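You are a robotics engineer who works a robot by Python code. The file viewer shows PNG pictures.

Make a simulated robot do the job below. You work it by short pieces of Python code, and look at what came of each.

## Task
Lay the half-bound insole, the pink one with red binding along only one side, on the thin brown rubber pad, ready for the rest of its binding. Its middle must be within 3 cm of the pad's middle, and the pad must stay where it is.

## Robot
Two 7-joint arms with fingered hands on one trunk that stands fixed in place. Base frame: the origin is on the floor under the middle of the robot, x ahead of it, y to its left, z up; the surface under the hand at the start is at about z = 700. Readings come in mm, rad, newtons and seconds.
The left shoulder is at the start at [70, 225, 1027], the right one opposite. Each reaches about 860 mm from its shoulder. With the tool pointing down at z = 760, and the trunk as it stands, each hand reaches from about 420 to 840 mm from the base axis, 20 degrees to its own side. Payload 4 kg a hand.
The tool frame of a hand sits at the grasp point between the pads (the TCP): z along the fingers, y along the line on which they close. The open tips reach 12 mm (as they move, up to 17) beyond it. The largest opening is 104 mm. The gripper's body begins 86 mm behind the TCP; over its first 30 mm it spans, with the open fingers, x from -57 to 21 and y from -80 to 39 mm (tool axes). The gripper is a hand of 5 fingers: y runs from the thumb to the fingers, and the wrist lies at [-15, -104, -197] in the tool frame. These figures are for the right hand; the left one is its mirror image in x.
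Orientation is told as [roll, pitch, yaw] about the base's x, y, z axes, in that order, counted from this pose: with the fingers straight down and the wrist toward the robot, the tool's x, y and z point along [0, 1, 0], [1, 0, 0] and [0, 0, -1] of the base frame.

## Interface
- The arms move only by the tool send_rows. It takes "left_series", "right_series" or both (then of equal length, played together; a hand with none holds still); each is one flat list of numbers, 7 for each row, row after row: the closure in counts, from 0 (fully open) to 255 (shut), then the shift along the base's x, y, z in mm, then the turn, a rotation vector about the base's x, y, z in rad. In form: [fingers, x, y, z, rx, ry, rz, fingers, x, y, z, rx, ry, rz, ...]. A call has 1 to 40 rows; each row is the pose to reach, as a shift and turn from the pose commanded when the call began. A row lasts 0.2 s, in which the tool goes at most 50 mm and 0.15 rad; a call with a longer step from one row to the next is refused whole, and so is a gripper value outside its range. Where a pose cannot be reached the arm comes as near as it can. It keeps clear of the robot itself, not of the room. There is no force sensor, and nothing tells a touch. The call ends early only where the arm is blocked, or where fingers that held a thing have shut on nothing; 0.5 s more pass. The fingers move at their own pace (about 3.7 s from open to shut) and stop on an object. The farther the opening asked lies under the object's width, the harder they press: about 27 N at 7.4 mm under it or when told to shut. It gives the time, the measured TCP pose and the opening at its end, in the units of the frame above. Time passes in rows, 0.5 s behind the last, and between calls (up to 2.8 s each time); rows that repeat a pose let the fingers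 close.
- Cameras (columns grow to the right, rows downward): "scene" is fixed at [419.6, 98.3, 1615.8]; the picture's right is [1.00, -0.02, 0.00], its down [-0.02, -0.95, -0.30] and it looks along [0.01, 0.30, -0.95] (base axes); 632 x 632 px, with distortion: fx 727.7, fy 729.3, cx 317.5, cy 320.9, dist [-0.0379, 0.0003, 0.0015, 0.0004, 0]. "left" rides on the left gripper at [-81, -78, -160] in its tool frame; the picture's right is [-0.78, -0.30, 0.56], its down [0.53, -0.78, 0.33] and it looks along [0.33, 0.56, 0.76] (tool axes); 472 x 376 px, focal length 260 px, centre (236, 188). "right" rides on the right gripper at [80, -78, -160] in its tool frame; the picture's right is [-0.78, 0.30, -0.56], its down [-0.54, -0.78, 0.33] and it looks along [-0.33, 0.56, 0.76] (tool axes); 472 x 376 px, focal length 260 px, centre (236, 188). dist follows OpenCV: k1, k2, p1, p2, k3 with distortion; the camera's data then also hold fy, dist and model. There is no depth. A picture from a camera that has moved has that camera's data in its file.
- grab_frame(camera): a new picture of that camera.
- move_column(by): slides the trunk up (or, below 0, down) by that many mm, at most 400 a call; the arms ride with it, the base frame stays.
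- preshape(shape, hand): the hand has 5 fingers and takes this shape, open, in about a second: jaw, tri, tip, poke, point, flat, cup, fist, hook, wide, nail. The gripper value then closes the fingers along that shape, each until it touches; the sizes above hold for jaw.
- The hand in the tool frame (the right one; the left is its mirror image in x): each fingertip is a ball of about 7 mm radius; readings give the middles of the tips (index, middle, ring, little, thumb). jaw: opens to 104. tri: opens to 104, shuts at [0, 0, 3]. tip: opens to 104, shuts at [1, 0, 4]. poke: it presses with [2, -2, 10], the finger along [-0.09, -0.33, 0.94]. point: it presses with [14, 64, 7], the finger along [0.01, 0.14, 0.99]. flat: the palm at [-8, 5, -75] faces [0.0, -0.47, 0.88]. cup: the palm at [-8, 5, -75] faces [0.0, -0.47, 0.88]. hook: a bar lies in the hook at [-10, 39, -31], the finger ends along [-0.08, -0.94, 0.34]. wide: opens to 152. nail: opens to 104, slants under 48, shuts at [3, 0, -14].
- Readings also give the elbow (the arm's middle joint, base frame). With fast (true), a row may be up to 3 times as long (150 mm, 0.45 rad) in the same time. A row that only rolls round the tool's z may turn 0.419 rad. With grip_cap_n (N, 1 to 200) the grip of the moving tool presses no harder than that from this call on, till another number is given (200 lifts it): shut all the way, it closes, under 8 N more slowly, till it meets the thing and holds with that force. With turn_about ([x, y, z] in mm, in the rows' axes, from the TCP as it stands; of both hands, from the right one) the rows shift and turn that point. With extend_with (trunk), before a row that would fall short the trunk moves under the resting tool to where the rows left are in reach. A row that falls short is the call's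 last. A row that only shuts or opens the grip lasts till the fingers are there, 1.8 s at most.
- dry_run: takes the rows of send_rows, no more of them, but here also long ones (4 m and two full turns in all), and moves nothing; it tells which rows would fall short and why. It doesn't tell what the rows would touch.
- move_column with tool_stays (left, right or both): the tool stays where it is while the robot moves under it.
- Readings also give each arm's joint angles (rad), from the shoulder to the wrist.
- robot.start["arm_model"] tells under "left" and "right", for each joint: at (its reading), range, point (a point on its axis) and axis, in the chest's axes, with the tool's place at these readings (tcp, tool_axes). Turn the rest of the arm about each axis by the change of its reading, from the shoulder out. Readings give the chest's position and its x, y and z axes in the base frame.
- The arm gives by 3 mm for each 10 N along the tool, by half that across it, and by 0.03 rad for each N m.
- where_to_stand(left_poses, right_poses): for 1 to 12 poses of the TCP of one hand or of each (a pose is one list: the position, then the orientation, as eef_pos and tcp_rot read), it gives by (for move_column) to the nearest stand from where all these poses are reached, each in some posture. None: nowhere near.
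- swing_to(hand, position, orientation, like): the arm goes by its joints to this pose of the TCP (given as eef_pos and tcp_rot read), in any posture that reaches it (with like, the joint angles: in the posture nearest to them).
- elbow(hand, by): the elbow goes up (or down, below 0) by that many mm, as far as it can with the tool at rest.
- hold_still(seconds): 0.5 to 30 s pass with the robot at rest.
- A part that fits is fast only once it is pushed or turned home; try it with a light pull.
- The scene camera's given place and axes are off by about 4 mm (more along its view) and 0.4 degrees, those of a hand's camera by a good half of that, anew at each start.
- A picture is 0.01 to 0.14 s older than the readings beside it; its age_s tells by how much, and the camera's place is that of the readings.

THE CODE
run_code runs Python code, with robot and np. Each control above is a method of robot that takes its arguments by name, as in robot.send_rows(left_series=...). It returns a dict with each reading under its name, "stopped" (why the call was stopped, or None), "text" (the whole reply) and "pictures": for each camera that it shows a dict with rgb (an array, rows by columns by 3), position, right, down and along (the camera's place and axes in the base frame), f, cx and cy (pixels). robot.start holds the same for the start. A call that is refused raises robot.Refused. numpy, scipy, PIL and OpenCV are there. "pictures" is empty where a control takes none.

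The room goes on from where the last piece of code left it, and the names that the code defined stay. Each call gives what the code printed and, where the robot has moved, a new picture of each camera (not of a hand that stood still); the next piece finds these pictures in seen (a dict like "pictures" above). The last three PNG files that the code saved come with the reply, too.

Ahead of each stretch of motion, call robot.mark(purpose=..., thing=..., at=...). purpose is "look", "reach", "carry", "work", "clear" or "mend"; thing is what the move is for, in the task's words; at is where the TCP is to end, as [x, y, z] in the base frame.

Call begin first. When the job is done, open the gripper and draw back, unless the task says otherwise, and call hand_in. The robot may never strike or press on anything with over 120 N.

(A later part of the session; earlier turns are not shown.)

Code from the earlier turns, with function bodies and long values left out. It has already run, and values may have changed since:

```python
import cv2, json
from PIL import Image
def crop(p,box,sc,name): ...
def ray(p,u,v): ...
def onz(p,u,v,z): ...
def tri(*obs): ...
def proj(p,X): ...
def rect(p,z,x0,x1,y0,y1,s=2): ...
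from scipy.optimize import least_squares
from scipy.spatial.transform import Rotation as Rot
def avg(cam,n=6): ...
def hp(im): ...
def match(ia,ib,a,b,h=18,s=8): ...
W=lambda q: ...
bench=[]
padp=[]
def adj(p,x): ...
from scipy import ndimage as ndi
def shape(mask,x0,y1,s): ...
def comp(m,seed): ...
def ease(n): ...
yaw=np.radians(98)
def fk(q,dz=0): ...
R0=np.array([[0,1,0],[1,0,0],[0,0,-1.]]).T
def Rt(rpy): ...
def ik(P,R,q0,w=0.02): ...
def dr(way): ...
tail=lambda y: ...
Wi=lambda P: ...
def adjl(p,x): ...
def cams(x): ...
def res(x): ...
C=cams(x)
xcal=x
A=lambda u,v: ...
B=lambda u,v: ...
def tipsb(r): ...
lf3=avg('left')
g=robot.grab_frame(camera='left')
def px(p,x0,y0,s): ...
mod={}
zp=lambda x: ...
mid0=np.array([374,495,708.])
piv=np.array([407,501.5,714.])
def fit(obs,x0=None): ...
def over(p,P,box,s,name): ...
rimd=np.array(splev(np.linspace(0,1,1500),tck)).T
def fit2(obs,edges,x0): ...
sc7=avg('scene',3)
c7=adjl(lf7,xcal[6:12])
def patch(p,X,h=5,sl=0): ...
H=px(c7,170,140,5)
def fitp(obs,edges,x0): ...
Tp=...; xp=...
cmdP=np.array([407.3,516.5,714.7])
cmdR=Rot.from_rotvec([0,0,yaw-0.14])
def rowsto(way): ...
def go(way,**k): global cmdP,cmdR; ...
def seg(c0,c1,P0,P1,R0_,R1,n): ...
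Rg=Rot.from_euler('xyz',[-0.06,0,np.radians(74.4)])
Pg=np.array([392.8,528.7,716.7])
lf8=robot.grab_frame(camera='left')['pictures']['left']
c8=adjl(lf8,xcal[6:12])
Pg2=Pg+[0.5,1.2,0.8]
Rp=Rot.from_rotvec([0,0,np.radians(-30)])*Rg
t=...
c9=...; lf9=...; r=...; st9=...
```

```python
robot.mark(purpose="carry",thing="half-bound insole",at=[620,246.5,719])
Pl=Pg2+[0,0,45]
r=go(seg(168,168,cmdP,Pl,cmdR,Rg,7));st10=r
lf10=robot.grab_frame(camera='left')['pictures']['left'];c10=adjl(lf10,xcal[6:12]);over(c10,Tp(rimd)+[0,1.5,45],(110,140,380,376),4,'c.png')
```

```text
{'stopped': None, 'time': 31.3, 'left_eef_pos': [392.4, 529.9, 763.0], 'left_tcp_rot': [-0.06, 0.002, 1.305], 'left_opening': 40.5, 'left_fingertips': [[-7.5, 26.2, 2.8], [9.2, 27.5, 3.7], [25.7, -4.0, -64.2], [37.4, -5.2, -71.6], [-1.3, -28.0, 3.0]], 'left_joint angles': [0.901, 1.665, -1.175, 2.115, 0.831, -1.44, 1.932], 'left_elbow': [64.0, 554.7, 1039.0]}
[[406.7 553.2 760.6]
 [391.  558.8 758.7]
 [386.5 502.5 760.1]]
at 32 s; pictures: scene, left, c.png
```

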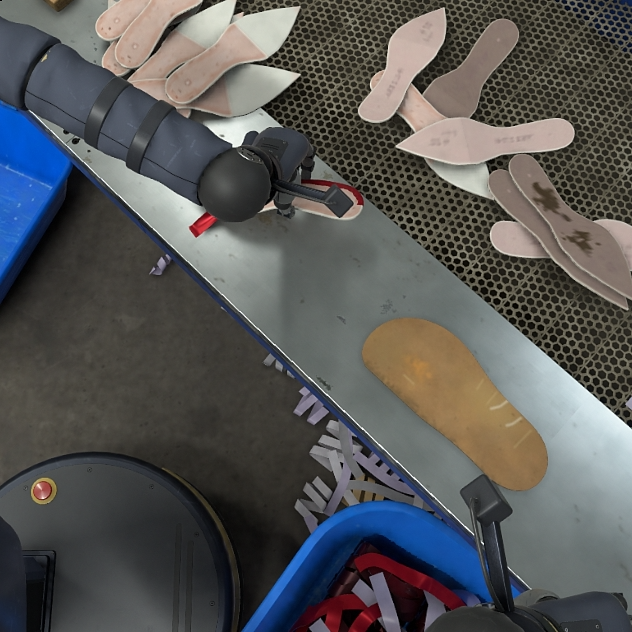

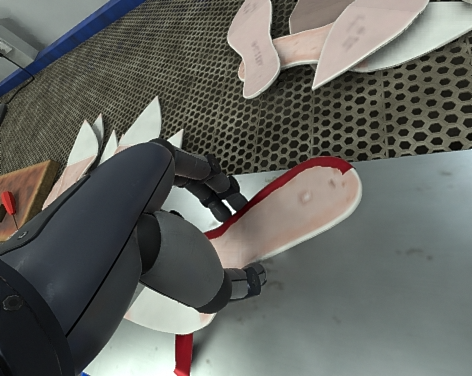

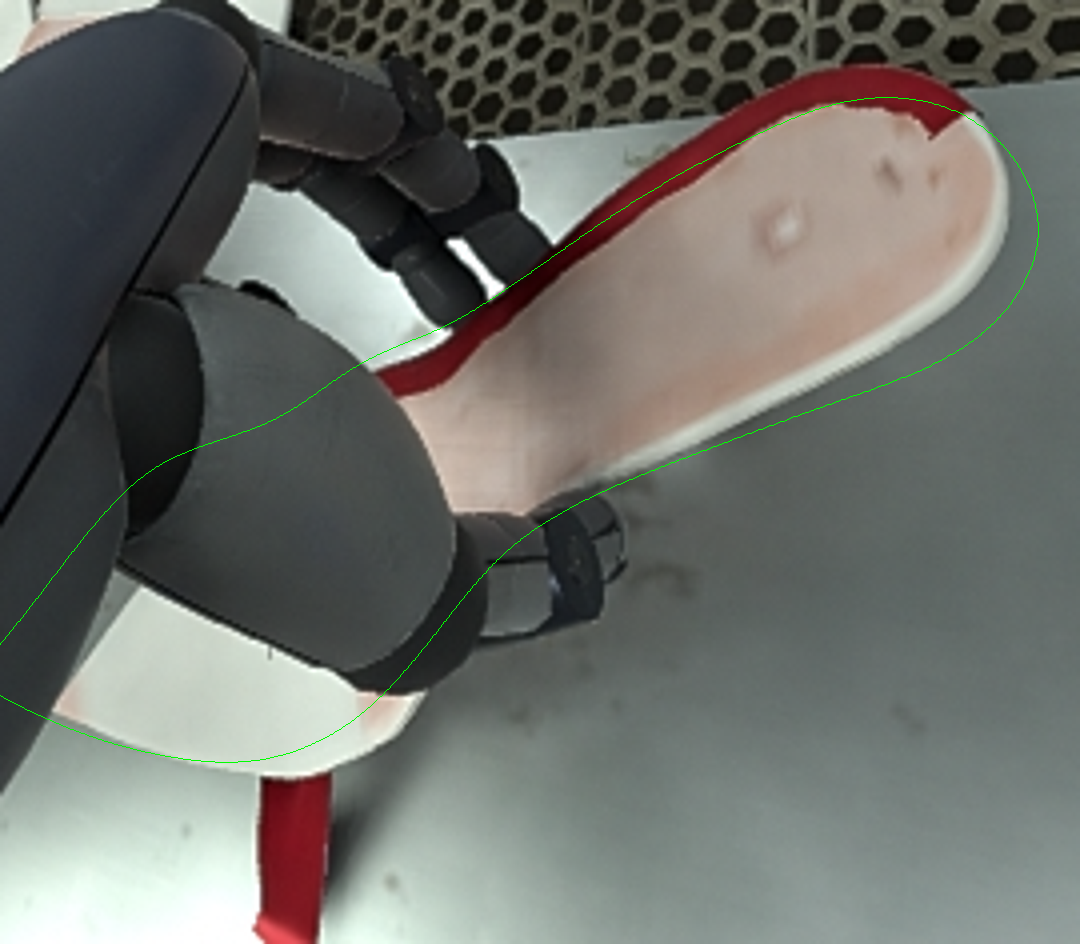

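```python
lf11=robot.grab_frame(camera='left')['pictures']['left'];c11=adjl(lf11,xcal[6:12])
J=px(c10,110,140,4)
xh,Th=fit2([('rivet',J(786,226),1.5),('dot',J(888,172),1.5),('dot2',J(935,177),2),('inner',J(931,140),2),('tip',J(50,710),1.5)],
 [(J(380,369),1),(J(455,333),1),(J(600,205),1),(J(760,98),1),(J(870,65),1),(J(1008,200),1),(J(880,348),1),(J(700,441),1),(J(620,475),1),(J(410,725),1),(J(300,777),1),(J(160,754),1)],np.r_[393,530,759,0,0,-.42])
print(xh.round(3),Rot.from_rotvec(xh[3:]).as_euler('xyz',degrees=True));print({n:Th(P).round(1).tolist() for n,P in mod.items()},Th(mid0),Th(rimd)[:,2].min())
over(c11,Th(rimd),(110,140,380,376),4,'c.png')
im=rect(adj(sc7,xcal[:6]),702,180,780,100,680).astype(int)
padm=comp((im[...,0]-im[...,2]>25),(800,830));pad=shape(padm,180,680,2);print('pad',pad)
```

```text
res [ 0.3 -0.4  0.4 -0.1 -0.2 -0.4 -0.2 -0.4 -0.3  0.4 -1.9  0.1 -0.1  0.8
  0.2 -0.5  0.9 -0.4  1.3 -1.3 -0.9  0.2] sd [0.463 0.626 1.649 0.028 0.012 0.008]
[390.613 531.785 755.716   0.018  -0.138  -0.392] [  2.53873086  -7.48832389 -22.68017181]
{'rivet': [449.7, 518.0, 760.7], 'dot': [467.2, 512.1, 760.9], 'dot2': [471.0, 506.0, 762.5], 'inner': [474.8, 510.3, 764.0], 'outer': [483.3, 512.1, 756.8], 'tip': [236.1, 575.1, 731.2], 'lf': [321.5, 511.3, 734.9], 'lb': [335.9, 570.7, 737.3], 'smudge': [375.3, 517.6, 752.1]} [358.77837763 538.33854413 745.18661791] 728.9246708262123
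pad {'c': array([593.1, 270.8]), 'mid': array([600.3, 268.6]), 'ang': np.float64(-46.3), 'L': np.float64(277.6), 'Wd': np.float64(111.8)}
at 34 s; pictures: c.png
```

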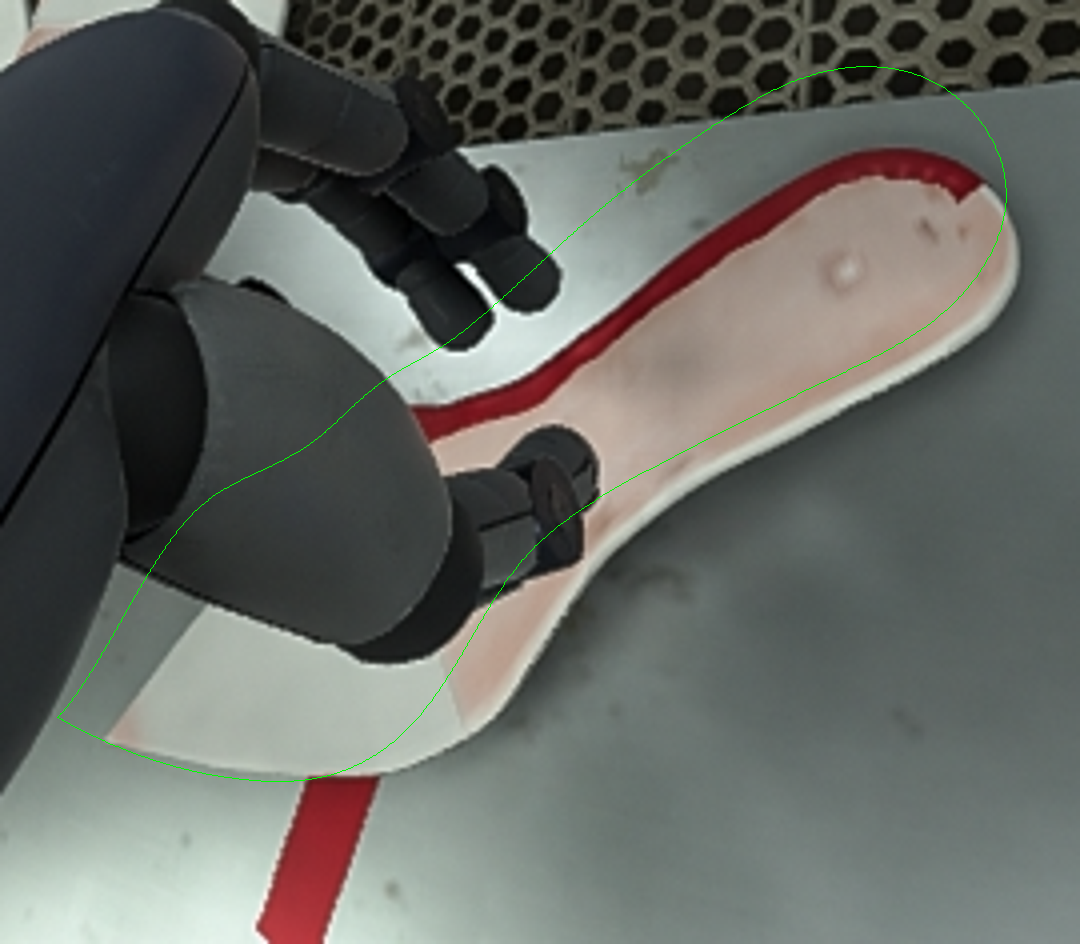

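```python
lf10b=seen['left']
lf12=avg('left',3);c12=adjl(lf12,xcal[6:12]);K=px(c12,110,140,4)
xq,Tq=fitp([('rivet',K(847,268)),('dot',K(928,229)),('dot2',K(963,232)),('inner',K(958,204)),('tip',K(103,738)),('lf',K(464,730)),('smudge',K(604,520))],[K(415,406),K(520,378),K(700,238),K(890,149),K(1019,260),K(850,405),K(700,490),K(590,580),K(490,725),K(250,777)],[393,530,-.42])
print(xq,np.degrees(xq[2]))
# photometric tracking against the flat view c8
from matplotlib.path import Path
gx,gy=np.meshgrid(np.arange(385,500,.7),np.arange(470,540,.7));g=np.c_[gx.ravel(),gy.ravel()]
dist=np.array([cv2.pointPolygonTest(rimd[:,:2].astype(np.float32),(float(a),float(b)),True) for a,b in g])
g=g[(dist>1.5)&((g[:,0]>415)|(g[:,1]>492))];G3=np.c_[g,zp(g[:,0])]
def samp(p,P,im):
    uv=proj(p,P);return ndi.map_coordinates(im,[uv[:,1],uv[:,0]],order=1)
def feat(p,s):
    a=cv2.GaussianBlur(p['rgb'].astype(np.float32),(0,0),s)+5;return a[...,1]/a[...,0]
T6=lambda x,P:Rot.from_rotvec(x[3:]).apply(P-piv)+x[:3]
x8=np.r_[xp[:2],714,0,0,xp[2]]
def track(p,x0):
    for s in (2,.8):
        ref=samp(c8,T6(x8,G3),feat(c8,s));im=feat(p,s)
        x0=least_squares(lambda x:samp(p,T6(x,G3),im)-ref,x0,x_scale=[1,1,1,.01,.01,.01],loss='soft_l1',f_scale=.03,diff_step=None).x
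    return x0
for n,p,x0 in [('9',c9,x8),('10',c10,xh),('10b',adjl(lf10b,xcal[6:12]),xh),('12',c12,np.r_[xq[:2],714,0,0,xq[2]]),('7',c7,x8),('3',adjl(lf3,xcal[6:12]),np.r_[406,503,722,.1,0,0])]:
    x=track(p,x0);print(n,x[:3].round(1),Rot.from_rotvec(x[3:]).as_euler('xyz',degrees=True).round(1))
over(c12,Tq(rimd),(110,140,380,376),4,'c.png')
def cr(p,box,s):return np.array(Image.fromarray(p['rgb']).crop(box).resize(((box[2]-box[0])*s,(box[3]-box[1])*s),Image.BICUBIC))
Image.fromarray((255*(np.hstack([cr(p,(195,165,285,305),5) for p in (lf9,lf10,lf10b)])/255.)**.6).astype(np.uint8)).save('a.png')
```

```text
[-0.6  0.3 -0.6  0.2 -0.4  0.  -0.3 -0.   1.1 -0.3  0.7 -0.8 -0.3  0.2
 -7.3  0.1 -0.2  0.2 -1.2  0.4 -1.1  0.3 -1.5 -2.1]
[392.91855897 536.91319555  -0.33720744] -19.320563153588164
Traceback (most recent call last):
  File "code25", line 7, in <module>
    from matplotlib.path import Path
ModuleNotFoundError: No module named 'matplotlib'
at 34 s; pictures: none, as the robot has not moved
```

```python
xq,Tq=fitp([('rivet',K(847,268)),('dot',K(928,229)),('dot2',K(963,232)),('inner',K(958,204)),('tip',K(103,738)),('lf',K(464,730)),('smudge',K(604,520))],[K(520,378),K(700,238),K(890,149),K(1019,260),K(850,405),K(700,490),K(590,580),K(490,725),K(250,777)],[393,530,-.42])
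print(xq,np.degrees(xq[2]))
gx,gy=np.meshgrid(np.arange(385,500,.7),np.arange(470,540,.7));g=np.c_[gx.ravel(),gy.ravel()]
dist=np.array([cv2.pointPolygonTest(rimd[:,:2].astype(np.float32),(float(a),float(b)),True) for a,b in g])
g=g[(dist>1.5)&((g[:,0]>415)|(g[:,1]>492))];G3=np.c_[g,zp(g[:,0])]
def samp(p,P,im):
    uv=proj(p,P);return ndi.map_coordinates(im,[uv[:,1],uv[:,0]],order=1)
def feat(p,s):
    a=cv2.GaussianBlur(p['rgb'].astype(float),(0,0),s)+5;return a[...,1]/a[...,0]
T6=lambda x,P:Rot.from_rotvec(x[3:]).apply(P-piv)+x[:3]
x8=np.r_[xp[:2],714,0,0,xp[2]]
def track(p,x0):
    for s in (2,.8):
        ref=samp(c8,T6(x8,G3),feat(c8,s));im=feat(p,s)
        x0=least_squares(lambda x:samp(p,T6(x,G3),im)-ref,x0,x_scale=[1,1,1,.01,.01,.01],loss='soft_l1',f_scale=.03).x
    return x0
for n,p,x0 in [('9',c9,x8),('10',c10,xh),('10b',adjl(lf10b,xcal[6:12]),xh),('7',c7,x8),('3',adjl(lf3,xcal[6:12]),np.r_[406,503,722,.1,0,0])]:
    x=track(p,x0);print(n,x[:3].round(1),Rot.from_rotvec(x[3:]).as_euler('xyz',degrees=True).round(1))
over(c12,Tq(rimd),(110,140,380,376),4,'c.png')
def cr(p,box,s):return np.array(Image.fromarray(p['rgb']).crop(box).resize(((box[2]-box[0])*s,(box[3]-box[1])*s),Image.BICUBIC))
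Image.fromarray((255*(np.hstack([cr(p,(195,165,285,305),5) for p in (lf9,lf10,lf10b)])/255.)**.6).astype(np.uint8)).save('a.png')
```

```text
[-0.5  0.4 -0.4  0.2 -0.3 -0.1 -0.2 -0.1  1.2  0.4  1.  -0.4 -0.1  0.5
 -0.5 -0.5  0.2 -0.9  0.7 -0.5  1.1 -0.4 -1. ]
[393.00906579 536.35312848  -0.33113608] -18.972699810246276
9 [392.  531.2 713.7] [ -0.1  -0.  -24.9]
10 [389.5 531.8 756.6] [  0.8  -8.8 -23.3]
10b [389.3 532.2 757. ] [  0.9  -9.2 -23.7]
7 [391.5 530.6 712. ] [  1.9  -0.2 -26. ]
3 [402.9 503.3 718. ] [ 9.8 -3.  -4.1]
at 34 s; pictures: c.png, a.png
```

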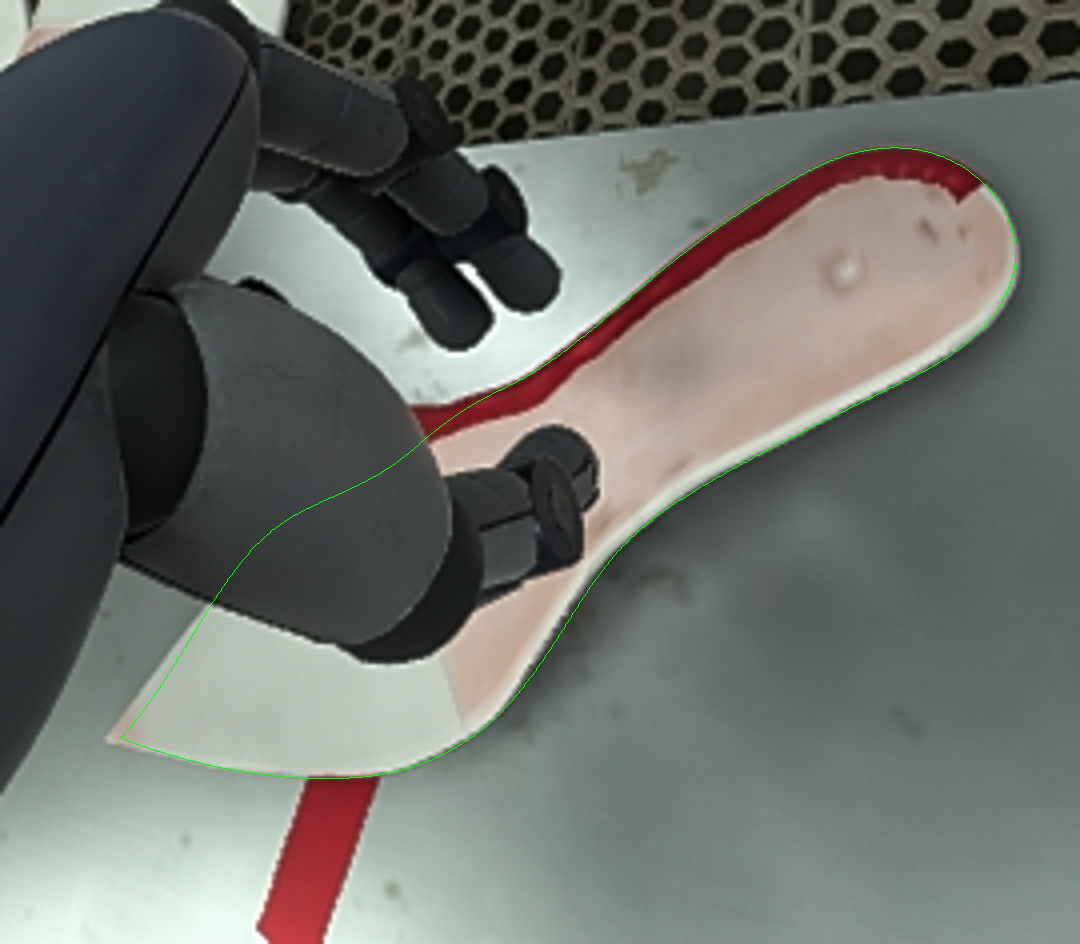

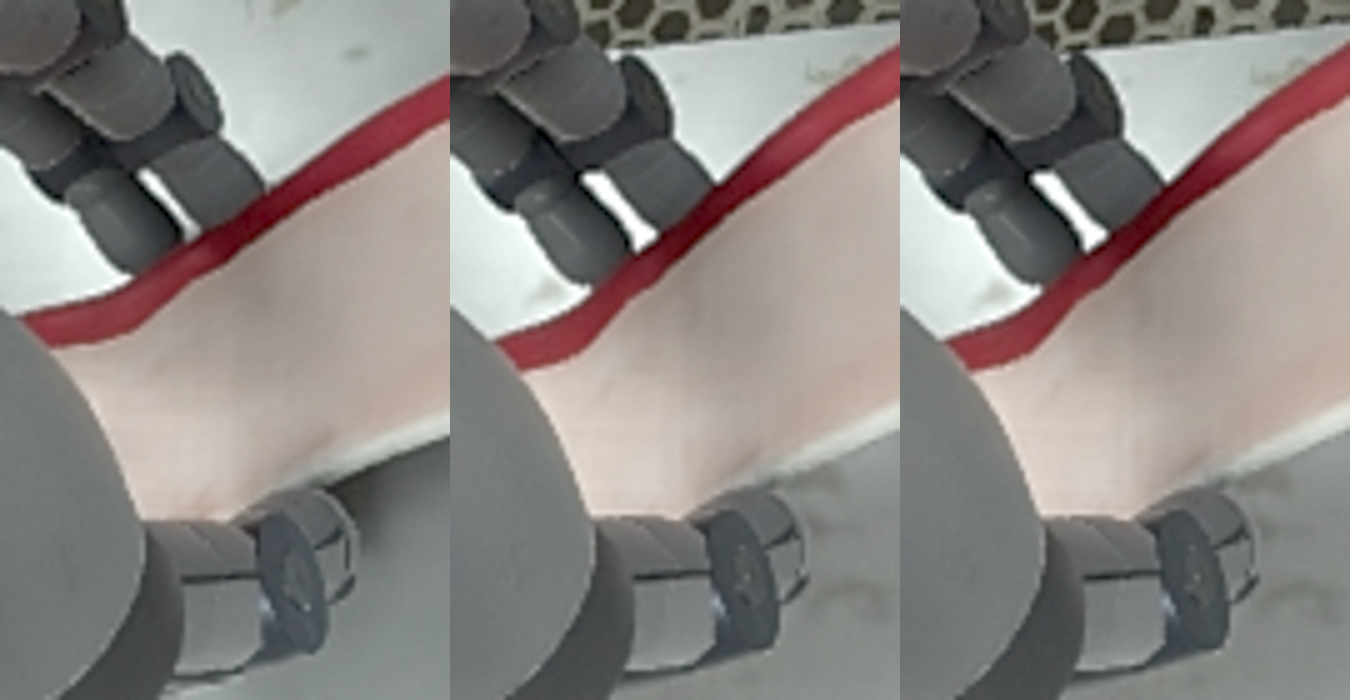

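```python
Rg=Rot.from_euler('xyz',[-0.21,0,np.radians(80)]);Pg=np.array([393.5,535.2,714.8])
Rp=Rot.from_rotvec([0,0,np.radians(-36.5)])*Rg
way=seg(168,92,cmdP,Pg,cmdR,Rg,10);way=[(max(92,168-15*(k+1)),P,R) for k,(c,P,R) in enumerate(way)]
t=robot.dry_run(left_series=rowsto(way+[(92,Pg+[0,0,30],Rg),(92,[620,245,748],Rp),(92,[620,245,717],Rp),(92,[590,260,840],Rp)]))['text'];print(t)
if t.startswith('every'):
    robot.mark(purpose="mend",thing="half-bound insole",at=Pg.tolist())
    r=go(way);st13=r
    lf13=robot.grab_frame(camera='left')['pictures']['left'];c13=adjl(lf13,xcal[6:12]);over(c13,Tq(rimd),(170,140,380,330),5,'c.png')
    x=track(c13,np.r_[xq[:2],714,0,0,xq[2]]);print(x[:3].round(1),Rot.from_rotvec(x[3:]).as_euler('xyz',degrees=True).round(1))
```

```text
every row is in reach
left fingertips at the last pose, as now bent (base frame): [[612.0, 269.0, 838.0], [601.0, 282.0, 835.0], [561.0, 284.0, 896.0], [551.0, 293.0, 900.0], [577.0, 246.0, 838.0]]
{'stopped': None, 'time': 36.5, 'left_eef_pos': [393.7, 535.0, 714.0], 'left_tcp_rot': [-0.206, 0.003, 1.393], 'left_opening': 67.4, 'left_fingertips': [[-9.3, 40.1, 4.1], [9.2, 40.1, 4.1], [25.0, -7.3, -55.9], [35.7, -7.8, -61.8], [0.0, -40.9, 2.8]], 'left_joint angles': [0.813, 1.663, -1.283, 2.098, 0.672, -1.262, 2.217], 'left_elbow': [64.4, 557.9, 1040.0]}
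[[410.6 572.7 711.8]
 [392.8 575.9 708. ]
 [387.  494.6 711.4]]
[392.3 535.4 713.5] [ -0.6  -0.1 -19.2]
at 36 s; pictures: scene, left, c.png
```

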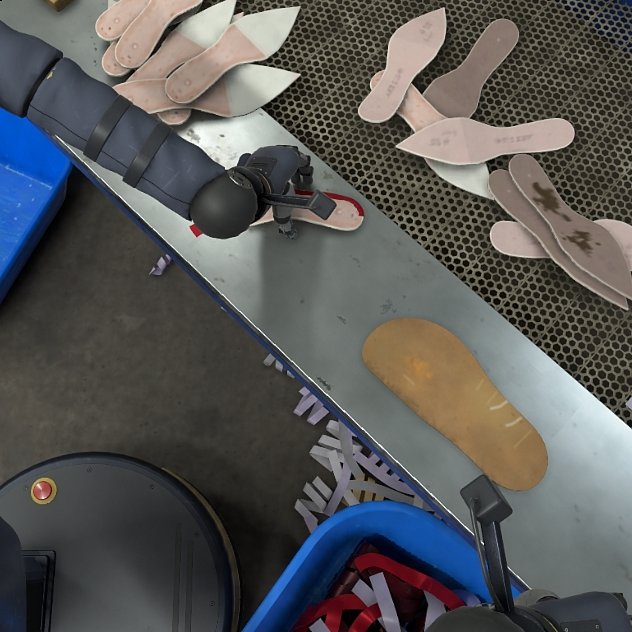

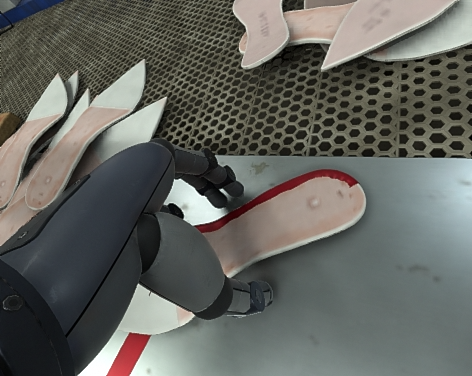

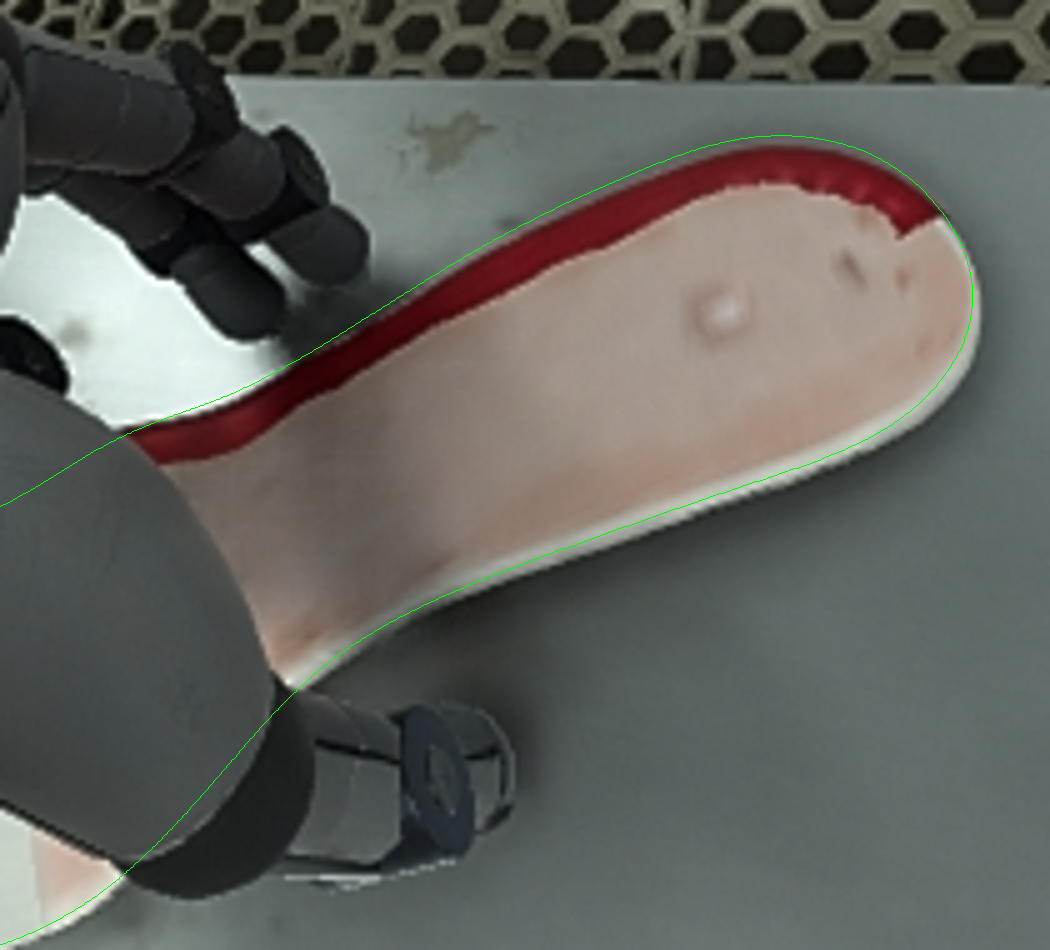

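```python
zs=[tri(*[(C[k],*d[k]) for k in d])[0][2] for d in padp];zb=[tri(*[(C[k],*d[k]) for k in d])[0][2] for d in bench];print(zs,zb)
th=float(np.clip(np.median(zs)-np.median(zb),2,4));print('pad thickness',th)
Pg2=Pg+[-1.2,-1.0,0.3];Rp=Rot.from_rotvec([0,0,np.radians(-37.5)])*Rg;Pp=np.array([622,243,Pg2[2]+th+0.7])
way=[(c,Pg2,Rg) for c in (110,126,140,152,168,168)]
n=19;sm=lambda t:(lambda t:t*t*(3-2*t))(np.clip(t,0,1))
for k in range(1,n+1):
    e=sm((k-2)/14);P=Pg2+(Pp-Pg2)*e+[0,0,28*(sm(k/5)-sm((k-13)/6))]
    way.append((168,P,Rot.from_rotvec([0,0,np.radians(-37.5)*e])*Rg))
t=robot.dry_run(left_series=rowsto(way))['text'];print(t)
if t.startswith('every'):
    robot.mark(purpose="carry",thing="half-bound insole",at=Pp.tolist())
    r=go(way,grip_cap_n=10);st14=r
```

```text
[np.float64(702.4), np.float64(702.1), np.float64(701.7), np.float64(701.7), np.float64(702.1)] [np.float64(699.1), np.float64(700.2), np.float64(699.0), np.float64(699.5), np.float64(699.3), np.float64(699.8), np.float64(699.1), np.float64(699.7), np.float64(699.5)]
pad thickness 2.6000000000000227
every row is in reach
left fingertips at the last pose, as now bent (base frame): [[658.0, 263.0, 716.0], [646.0, 276.0, 713.0], [592.0, 265.0, 768.0], [584.0, 273.0, 772.0], [592.0, 215.0, 715.0]]
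{'stopped': None, 'time': 42.7, 'left_eef_pos': [622.3, 245.2, 717.8], 'left_tcp_rot': [-0.211, -0.006, 0.744], 'left_opening': 35.4, 'left_fingertips': [[-9.3, 25.5, 3.1], [8.6, 25.1, 4.1], [25.0, -7.3, -55.9], [35.7, -7.8, -61.8], [-0.2, -25.5, 3.4]], 'left_joint angles': [1.077, 0.763, -1.258, 1.695, 0.55, -1.435, 1.737], 'left_elbow': [296.8, 440.2, 910.9]}
[[647.7 255.3 716.9]
 [635.7 267.8 712.1]
 [604.2 227.3 714.4]]
at 43 s; pictures: scene, left
```

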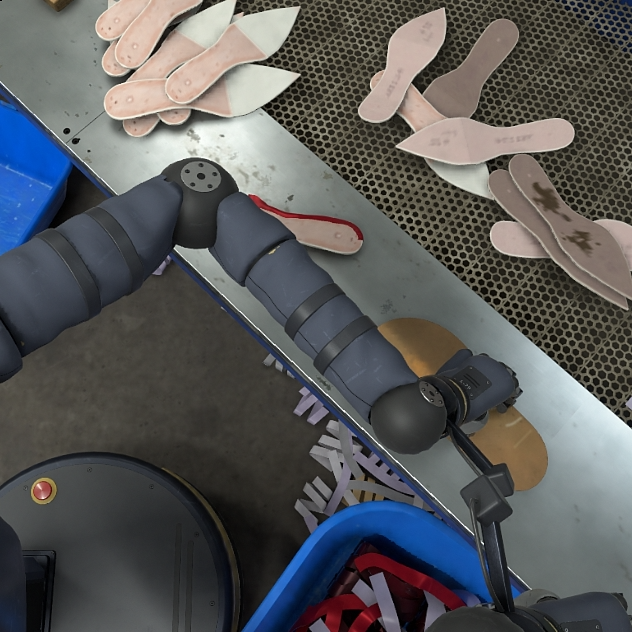

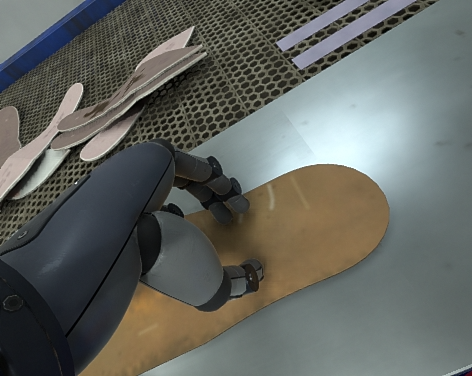

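```python
sc14=avg('scene',3);s14=adj(sc14,xcal[:6]);crop(sc14,(200,160,400,290),6,'a.png')
def intool(p,st,u,v,x):
    R=Rt(st['left_tcp_rot']);o,d=ray(p,u,v);o=R.T@(o-st['left_eef_pos']);d=R.T@d;return (o+d*(x-o[0])/d[0]).round(1)
Q=px(c9,170,140,5)
for n,uv,xs in [('PIP',(222,122),(-22,-26,-30)),('DIP',(320,215),(-17,-20,-23)),('thumb IP',(418,712),(-9,-13,-17))]:print(n,[intool(c9,st9,*Q(*uv)[1:],x).tolist() for x in xs])
rs=np.random.RandomState(1);Ns=200000
Pm=dict(dz=rs.uniform(-3,1,Ns),di=rs.normal(0,.7,Ns),dm=rs.normal(0,.8,Ns),dt=rs.normal(0,.7,Ns),a=rs.uniform(0,2,Ns),c=np.exp(rs.uniform(np.log(.3),np.log(5),Ns)),ct=rs.uniform(.4,1,Ns),W=rs.uniform(.12,.6,Ns),sf=np.radians(rs.uniform(33,50,Ns)),stb=np.radians(rs.uniform(15,40,Ns)))
def sim(Pm,z,N,t_b,t_a,noise=.5):
    n=len(Pm['c']);e=np.array([714.2+Pm['di'],712.7+Pm['dm'],714.2+Pm['dt']])+Pm['dz'];h0=e-np.array(z)[:,None]+rs.normal(0,noise,n);h=h0.copy();tf=np.full(n,99.);dt=.04
    for t in np.arange(0,t_b+t_a,dt):
        d=h-h0;tr=np.tan(np.arcsin(np.clip(((d[0]+d[1])/2-d[2])/43,-.85,.85)));Nn=N*min(1,.3+t/.7)
        th=np.sign(h)*np.arcsin(np.clip((abs(h)-Pm['a'])/(9-Pm['a']),0,.99));th=np.minimum(th,[Pm['sf'],Pm['sf'],Pm['stb']])
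        Hh=np.array([.55,.45,1])[:,None]*Nn;air=t>=t_b
        V=(np.array([-1.6,2.1,.5]) if air else np.array([.15,.15,.3]))[:,None]*Pm['W']+np.array([-.55,-.45,1])[:,None]*Nn*tr
        Ft=Hh*np.sin(th)-V*np.cos(th);Fn=Hh*np.cos(th)+V*np.sin(th)
        v=Pm['c']*np.array([np.ones(n),np.ones(n),Pm['ct']])*Ft+10*np.sign(Ft)*np.maximum(abs(Ft)-1.0*Fn,0)
        h=h+dt*v*np.cos(th)
        if not air:h=np.maximum(h,h0)
        tf=np.where((tf>98)&((h[2]<-7)|(np.maximum(h[0],h[1])<-7)|(h[1]<-8)),t-t_b,tf)
    return h-h0,tf
d1,_=sim(Pm,[707.8,708,709.2],9,1.6,0);d2,f2=sim(Pm,[715.2,713.5,715],10,.8,1.5);_,f2b=sim(Pm,[715.2,713.5,715],10,.8,4.3);d3,f3=sim(Pm,[712.8,708.6,711.7],10,.9,2)
w=np.exp(-.5*(((d1[:2].mean(0)-7.7)/3)**2+((d1[2]-1)/2.5)**2+((d2[0]+1)/1.2)**2+((d2[1]-d2[0]+2.7)/.7)**2+((d2[2]+1.5)/1.2)**2))*(f2>90)*(f2b<90)
print('try 3 predicted to drop within 2 s:',(w*(f3<90)).sum()/w.sum(),'drift',(d3*w).sum(1)/w.sum())
w3=w*np.where(f3<90,1,.03)
idx=rs.choice(Ns,1500,p=w3/w3.sum());Po={k:v[idx] for k,v in Pm.items()};print({k:(v.mean().round(2),v.std().round(2)) for k,v in Po.items()})
out=[]
for N in (2,3,4,6):
  for zi in (711,712,713,714,715):
    for zm in (708,709,710,711):
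      for zt in (708,710):
        d,f=sim(Po,[zi,zm,zt],N,.9,3.4,.8);ok=(f>90)&(abs(d[0]-d[1])<4.5);out.append((round(ok.mean(),2),round((f<90).mean(),2),N,zi,zm,zt,np.median(d,1).round(1).tolist()))
for N in (2,3,4,6):
  for o_ in sorted([o for o in out if o[2]==N])[::-1][:5]:print(o_)
```

```text
PIP [[-22.0, 35.7, -40.1], [-26.0, 28.1, -48.0], [-30.0, 20.6, -55.9]]
DIP [[-17.0, 37.1, -9.6], [-20.0, 31.8, -16.5], [-23.0, 26.5, -23.4]]
thumb IP [[-9.0, -36.9, -17.2], [-13.0, -39.1, -24.9], [-17.0, -41.3, -32.7]]
try 3 predicted to drop within 2 s: 0.0014884091991525612 drift [4.29933031 3.48337748 3.02111093]
{'dz': (np.float64(-0.67), np.float64(0.89)), 'di': (np.float64(0.11), np.float64(0.63)), 'dm': (np.float64(-0.09), np.float64(0.73)), 'dt': (np.float64(-0.0), np.float64(0.64)), 'a': (np.float64(0.97), np.float64(0.57)), 'c': (np.float64(1.0), np.float64(0.43)), 'ct': (np.float64(0.62), np.float64(0.16)), 'W': (np.float64(0.39), np.float64(0.13)), 'sf': (np.float64(0.74), np.float64(0.09)), 'stb': (np.float64(0.45), np.float64(0.13))}
(np.float64(0.77), np.float64(0.07), 2, 715, 708, 708, [1.7, -1.2, 1.3])
(np.float64(0.76), np.float64(0.06), 2, 715, 708, 710, [1.7, -1.1, 1.0])
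(np.float64(0.66), np.float64(0.06), 2, 714, 708, 710, [2.0, -1.1, 1.0])
(np.float64(0.66), np.float64(0.06), 2, 714, 708, 708, [2.0, -1.2, 1.3])
(np.float64(0.61), np.float64(0.15), 2, 715, 709, 710, [1.7, -1.8, 1.1])
(np.float64(0.95), np.float64(0.0), 3, 715, 708, 710, [1.6, -0.5, 1.8])
(np.float64(0.94), np.float64(0.0), 3, 715, 708, 708, [1.6, -0.5, 2.2])
(np.float64(0.86), np.float64(0.0), 3, 714, 708, 710, [1.9, -0.5, 1.7])
(np.float64(0.86), np.float64(0.0), 3, 714, 708, 708, [1.9, -0.5, 2.2])
(np.float64(0.84), np.float64(0.01), 3, 715, 709, 710, [1.6, -1.4, 1.8])
(np.float64(0.96), np.float64(0.0), 4, 715, 708, 710, [1.4, 0.3, 2.7])
(np.float64(0.95), np.float64(0.0), 4, 715, 708, 708, [1.4, 0.4, 3.1])
(np.float64(0.91), np.float64(0.0), 4, 715, 709, 710, [1.4, -1.1, 2.7])
(np.float64(0.91), np.float64(0.0), 4, 714, 708, 710, [1.9, 0.3, 2.6])
(np.float64(0.91), np.float64(0.0), 4, 714, 708, 708, [1.8, 0.3, 3.1])
(np.float64(0.87), np.float64(0.01), 6, 715, 709, 710, [0.8, -0.1, 4.6])
(np.float64(0.86), np.float64(0.0), 6, 714, 708, 710, [1.7, 2.2, 4.4])
(np.float64(0.86), np.float64(0.0), 6, 714, 708, 708, [1.5, 2.1, 5.0])
(np.float64(0.84), np.float64(0.03), 6, 715, 709, 708, [0.8, 0.0, 5.2])
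(np.float64(0.84), np.float64(0.01), 6, 714, 709, 710, [1.5, -0.1, 4.5])
at 43 s; pictures: a.png
```

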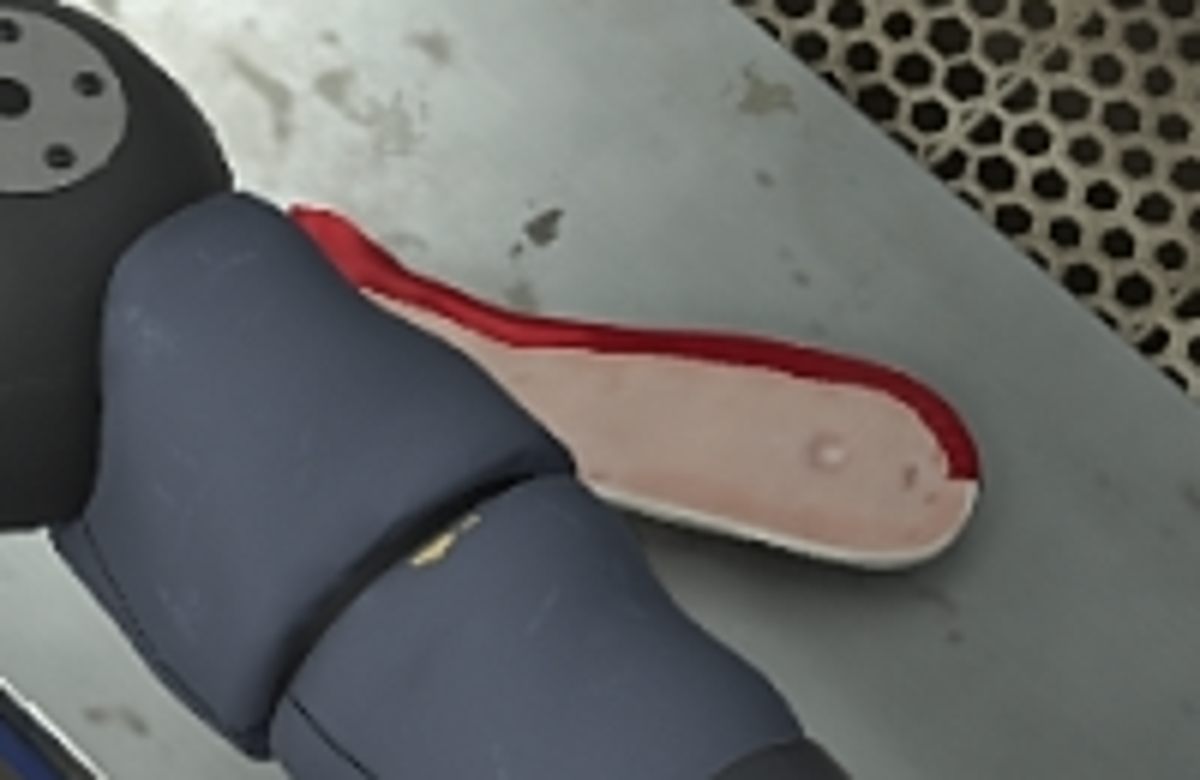

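```python
L=px(s14,200,160,6)
xq,Tq=fitp([('rivet',L(830,453)),('dot',L(910,476)),('dot2',L(932,498)),('inner',L(947,479))],[L(520,313),L(700,333),L(860,361),L(940,404),L(979,480),L(890,570),L(750,544),L(620,507)],[395,505,-.35]);print(xq,np.degrees(xq[2]))
Rg=Rot.from_euler('xyz',[-0.30,-0.045,xq[2]+np.radians(99.5)]);Pg=np.array([xq[0]+0.5,xq[1]-1.5,715.2])
print((Rg.as_matrix()@R0@np.array([[-9.2,27,3.1],[8.2,28,4.1],[-.3,-28,3.2]]).T).T+Pg)
n=20;way=[];dR=(Rg*cmdR.inv()).as_rotvec()
for k in range(1,n+1):
    e=sm((k-1.5)/14);P=cmdP+(Pg-cmdP)*e+[0,0,48*(sm(k/6)-sm((k-13)/7))]
    way.append((max(100,168-8*k),P,Rot.from_rotvec(dR*e)*cmdR))
Rp=Rot.from_rotvec([0,0,np.radians(-57)-xq[2]])*Rg
t=robot.dry_run(left_series=rowsto(way+[(92,Pg+[0,0,35],Rg),(92,[622,243,752],Rp),(92,[622,243,717],Rp),(92,[590,260,840],Rp)]))['text'];print(t)
if t.startswith('every'):
    robot.mark(purpose="mend",thing="half-bound insole",at=Pg.tolist())
    r=go(way);st15=r
    lf15=robot.grab_frame(camera='left')['pictures']['left'];c15=adjl(lf15,xcal[6:12]);over(c15,Tq(rimd),(110,140,380,376),4,'c.png')
    x15=track(c15,np.r_[xq[:2],714,0,0,xq[2]]);print(x15[:3].round(1),Rot.from_rotvec(x15[3:]).as_euler('xyz',degrees=True).round(1))
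```

```text
[-0.2  0.1 -0.2  0.2 -0.4  0.2 -0.3  0.1  0.4  0.3  0.6  1.1 -0.2  0.3
  0.5  1. ]
[391.09458537 500.33718902  -0.34854807] -19.97033321315514
[[406.04182349 523.60778396 716.17207851]
 [390.21774118 527.8269679  710.12584781]
 [387.74741152 471.23866172 710.97500952]]
every row is in reach
left fingertips at the last pose, as now bent (base frame): [[615.0, 270.0, 840.0], [604.0, 283.0, 835.0], [556.0, 284.0, 886.0], [547.0, 292.0, 888.0], [572.0, 243.0, 836.0]]
{'stopped': None, 'time': 47.0, 'left_eef_pos': [391.1, 498.6, 714.5], 'left_tcp_rot': [-0.3, -0.042, 1.386], 'left_opening': 62.1, 'left_fingertips': [[-8.6, 37.8, 3.8], [9.3, 39.3, 4.2], [25.0, -7.3, -55.9], [35.7, -7.8, -61.8], [1.0, -40.1, 3.4]], 'left_joint angles': [0.724, 1.649, -1.265, 2.229, 0.503, -1.314, 2.423], 'left_elbow': [69.8, 555.1, 1039.0]}
[[407.2 534.1 715. ]
 [390.9 538.9 709.4]
 [383.8 459.4 709.3]]
[391.3 500.2 715.5] [ -5.    0.9 -18.4]
at 47 s; pictures: scene, left, c.png
```

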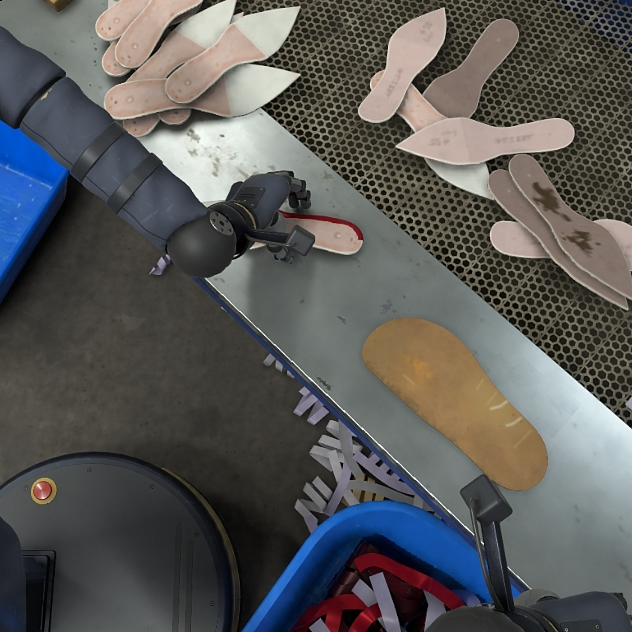

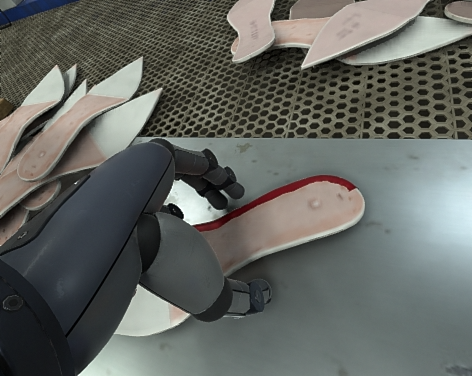

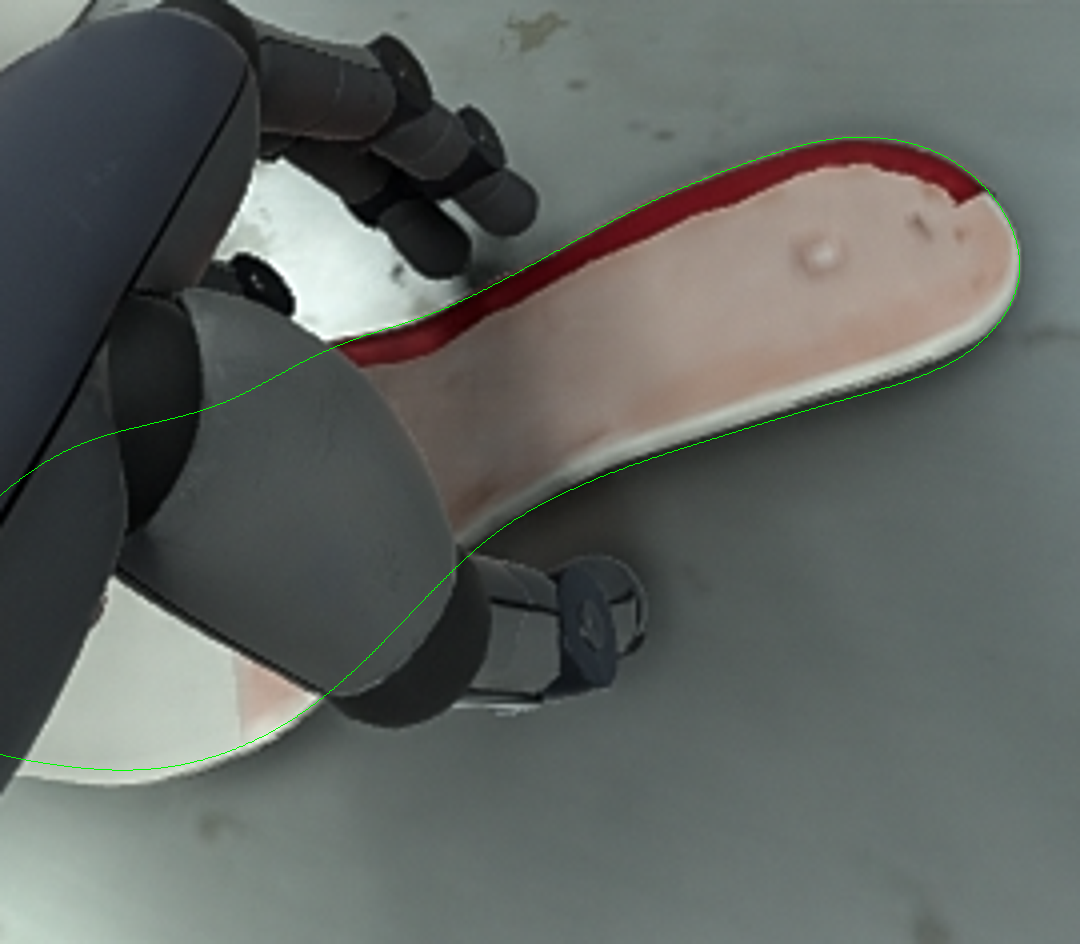

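```python
Pg2=Pg+[0,0.5,-0.8];Rp=Rot.from_rotvec([0,0,np.radians(-36.5)])*Rg;Pp=np.array([622,242,Pg2[2]+th+0.8]);Pl=Pg2+[0,0,24]
n=15;carry=[]
for k in range(1,n+1):
    e=sm(k/12.5);P=Pl+(Pp+[0,0,24]-Pl)*e+[0,0,8*sm(k/4)-32*sm((k-9.5)/5.5)]
    carry.append((255,P,Rot.from_rotvec([0,0,np.radians(-36.5)*e])*Rg))
def heel(p):
    a=p['rgb'].astype(int)[120:260,265:420];m=(a[...,0]>1.8*a[...,1])&(a[...,0]>50);j,i=np.nonzero(m)
    return np.array([i.mean()+265,j.mean()+120,m.sum()]) if m.any() else np.zeros(3)
h0=heel(lf15)
robot.mark(purpose="carry",thing="half-bound insole",at=Pp.tolist())
r=go([(255,Pg2,Rg),(255,Pg2,Rg)],grip_cap_n=4.5)
for i in range(4):
    if r['left_opening']<45:break
    r=robot.hold_still(seconds=.5);print('wait',r['left_opening'])
if 33<r['left_opening']<45:
    r=go(seg(255,255,Pg2,Pl,Rg,Rg,4))
    lf16=robot.grab_frame(camera='left')['pictures']['left'];h1=heel(lf16);print(h0,h1)
    if r['left_opening']>33 and h1[1]<h0[1]+4 and np.linalg.norm((h1-h0)[:2])<22:
        r=go(carry)
st17=r
```

```text
{'stopped': None, 'time': 48.9, 'left_eef_pos': [391.9, 499.6, 713.3], 'left_tcp_rot': [-0.299, -0.042, 1.386], 'left_opening': 38.0, 'left_fingertips': [[-9.1, 25.1, 4.6], [7.4, 26.2, 4.5], [25.5, -7.2, -60.6], [37.0, -8.3, -66.7], [-0.4, -28.4, 2.6]], 'left_joint angles': [0.724, 1.648, -1.265, 2.225, 0.501, -1.314, 2.423], 'left_elbow': [69.2, 557.1, 1035.8]}
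[[406.4 522.5 712.6]
 [391.1 526.7 707.9]
 [387.8 471.6 709.7]]
{'stopped': None, 'time': 50.2, 'left_eef_pos': [392.4, 500.1, 739.5], 'left_tcp_rot': [-0.3, -0.042, 1.386], 'left_opening': 37.9, 'left_fingertips': [[-9.1, 25.1, 4.6], [7.4, 26.2, 4.5], [25.1, -5.6, -63.1], [36.8, -7.5, -68.1], [-0.4, -28.4, 2.6]], 'left_joint angles': [0.754, 1.689, -1.222, 2.255, 0.567, -1.332, 2.372], 'left_elbow': [62.6, 554.6, 1045.5]}
[[406.9 523.  738.9]
 [391.6 527.2 734.1]
 [388.3 472.1 735.9]]
[307.18124006 185.13513514 629.        ] [309.75862069 189.07346327 667.        ]
{'stopped': 'stopped in row 8 (left hand): the held thing left the tool; the commanded pose is now the measured one', 'time': 52.1, 'left_eef_pos': [548.8, 324.1, 748.6], 'left_tcp_rot': [-0.3, -0.043, 0.96], 'left_opening': 17.5, 'left_fingertips': [[-9.6, 14.7, 3.5], [9.3, 16.1, 3.9], [24.9, -7.5, -55.0], [36.1, -9.2, -62.4], [0.2, -17.5, 2.7]], 'left_joint angles': [0.988, 1.077, -1.197, 2.033, 0.524, -1.52, 1.988], 'left_elbow': [220.9, 507.4, 939.1]}
[[565.6 330.3 748.7]
 [551.9 341.9 742.8]
 [539.3 309.5 745.2]]
at 52 s; pictures: scene, left
```

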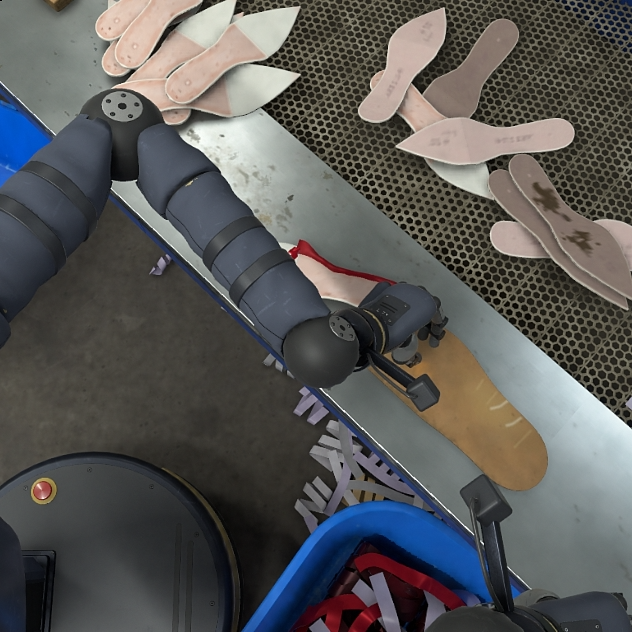

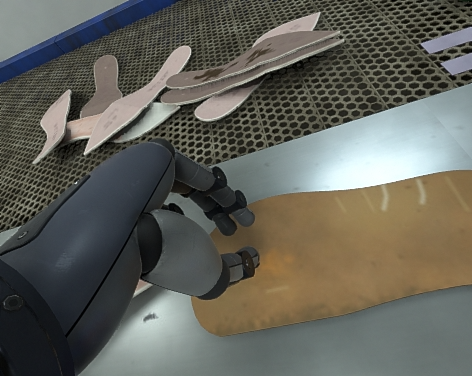

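```python
cmdP=np.array(st17['left_eef_pos']);cmdR=Rot.from_euler('xyz',st17['left_tcp_rot'])
c16=adjl(lf16,xcal[6:12]);x16=track(c16,x15+[0,0,23,0,0,0]);print(x16[:3].round(1),Rot.from_rotvec(x16[3:]).as_euler('xyz',degrees=True).round(1))
over(c16,Tq(rimd)+[0,0,25],(110,140,380,376),4,'c.png')
sc17=avg('scene',3);s17=adj(sc17,xcal[:6]);lf17=avg('left',3);crop(sc17,(230,200,470,400),5,'a.png')
Image.fromarray((255*(np.hstack([cr(p,(185,165,285,305),6) for p in (lf9,lf16)])/255.)**.6).astype(np.uint8)).save('b.png')
```

```text
[392.2 499.3 740.2] [ -6.4  -0.1 -20.4]
at 53 s; pictures: c.png, a.png, b.png
```

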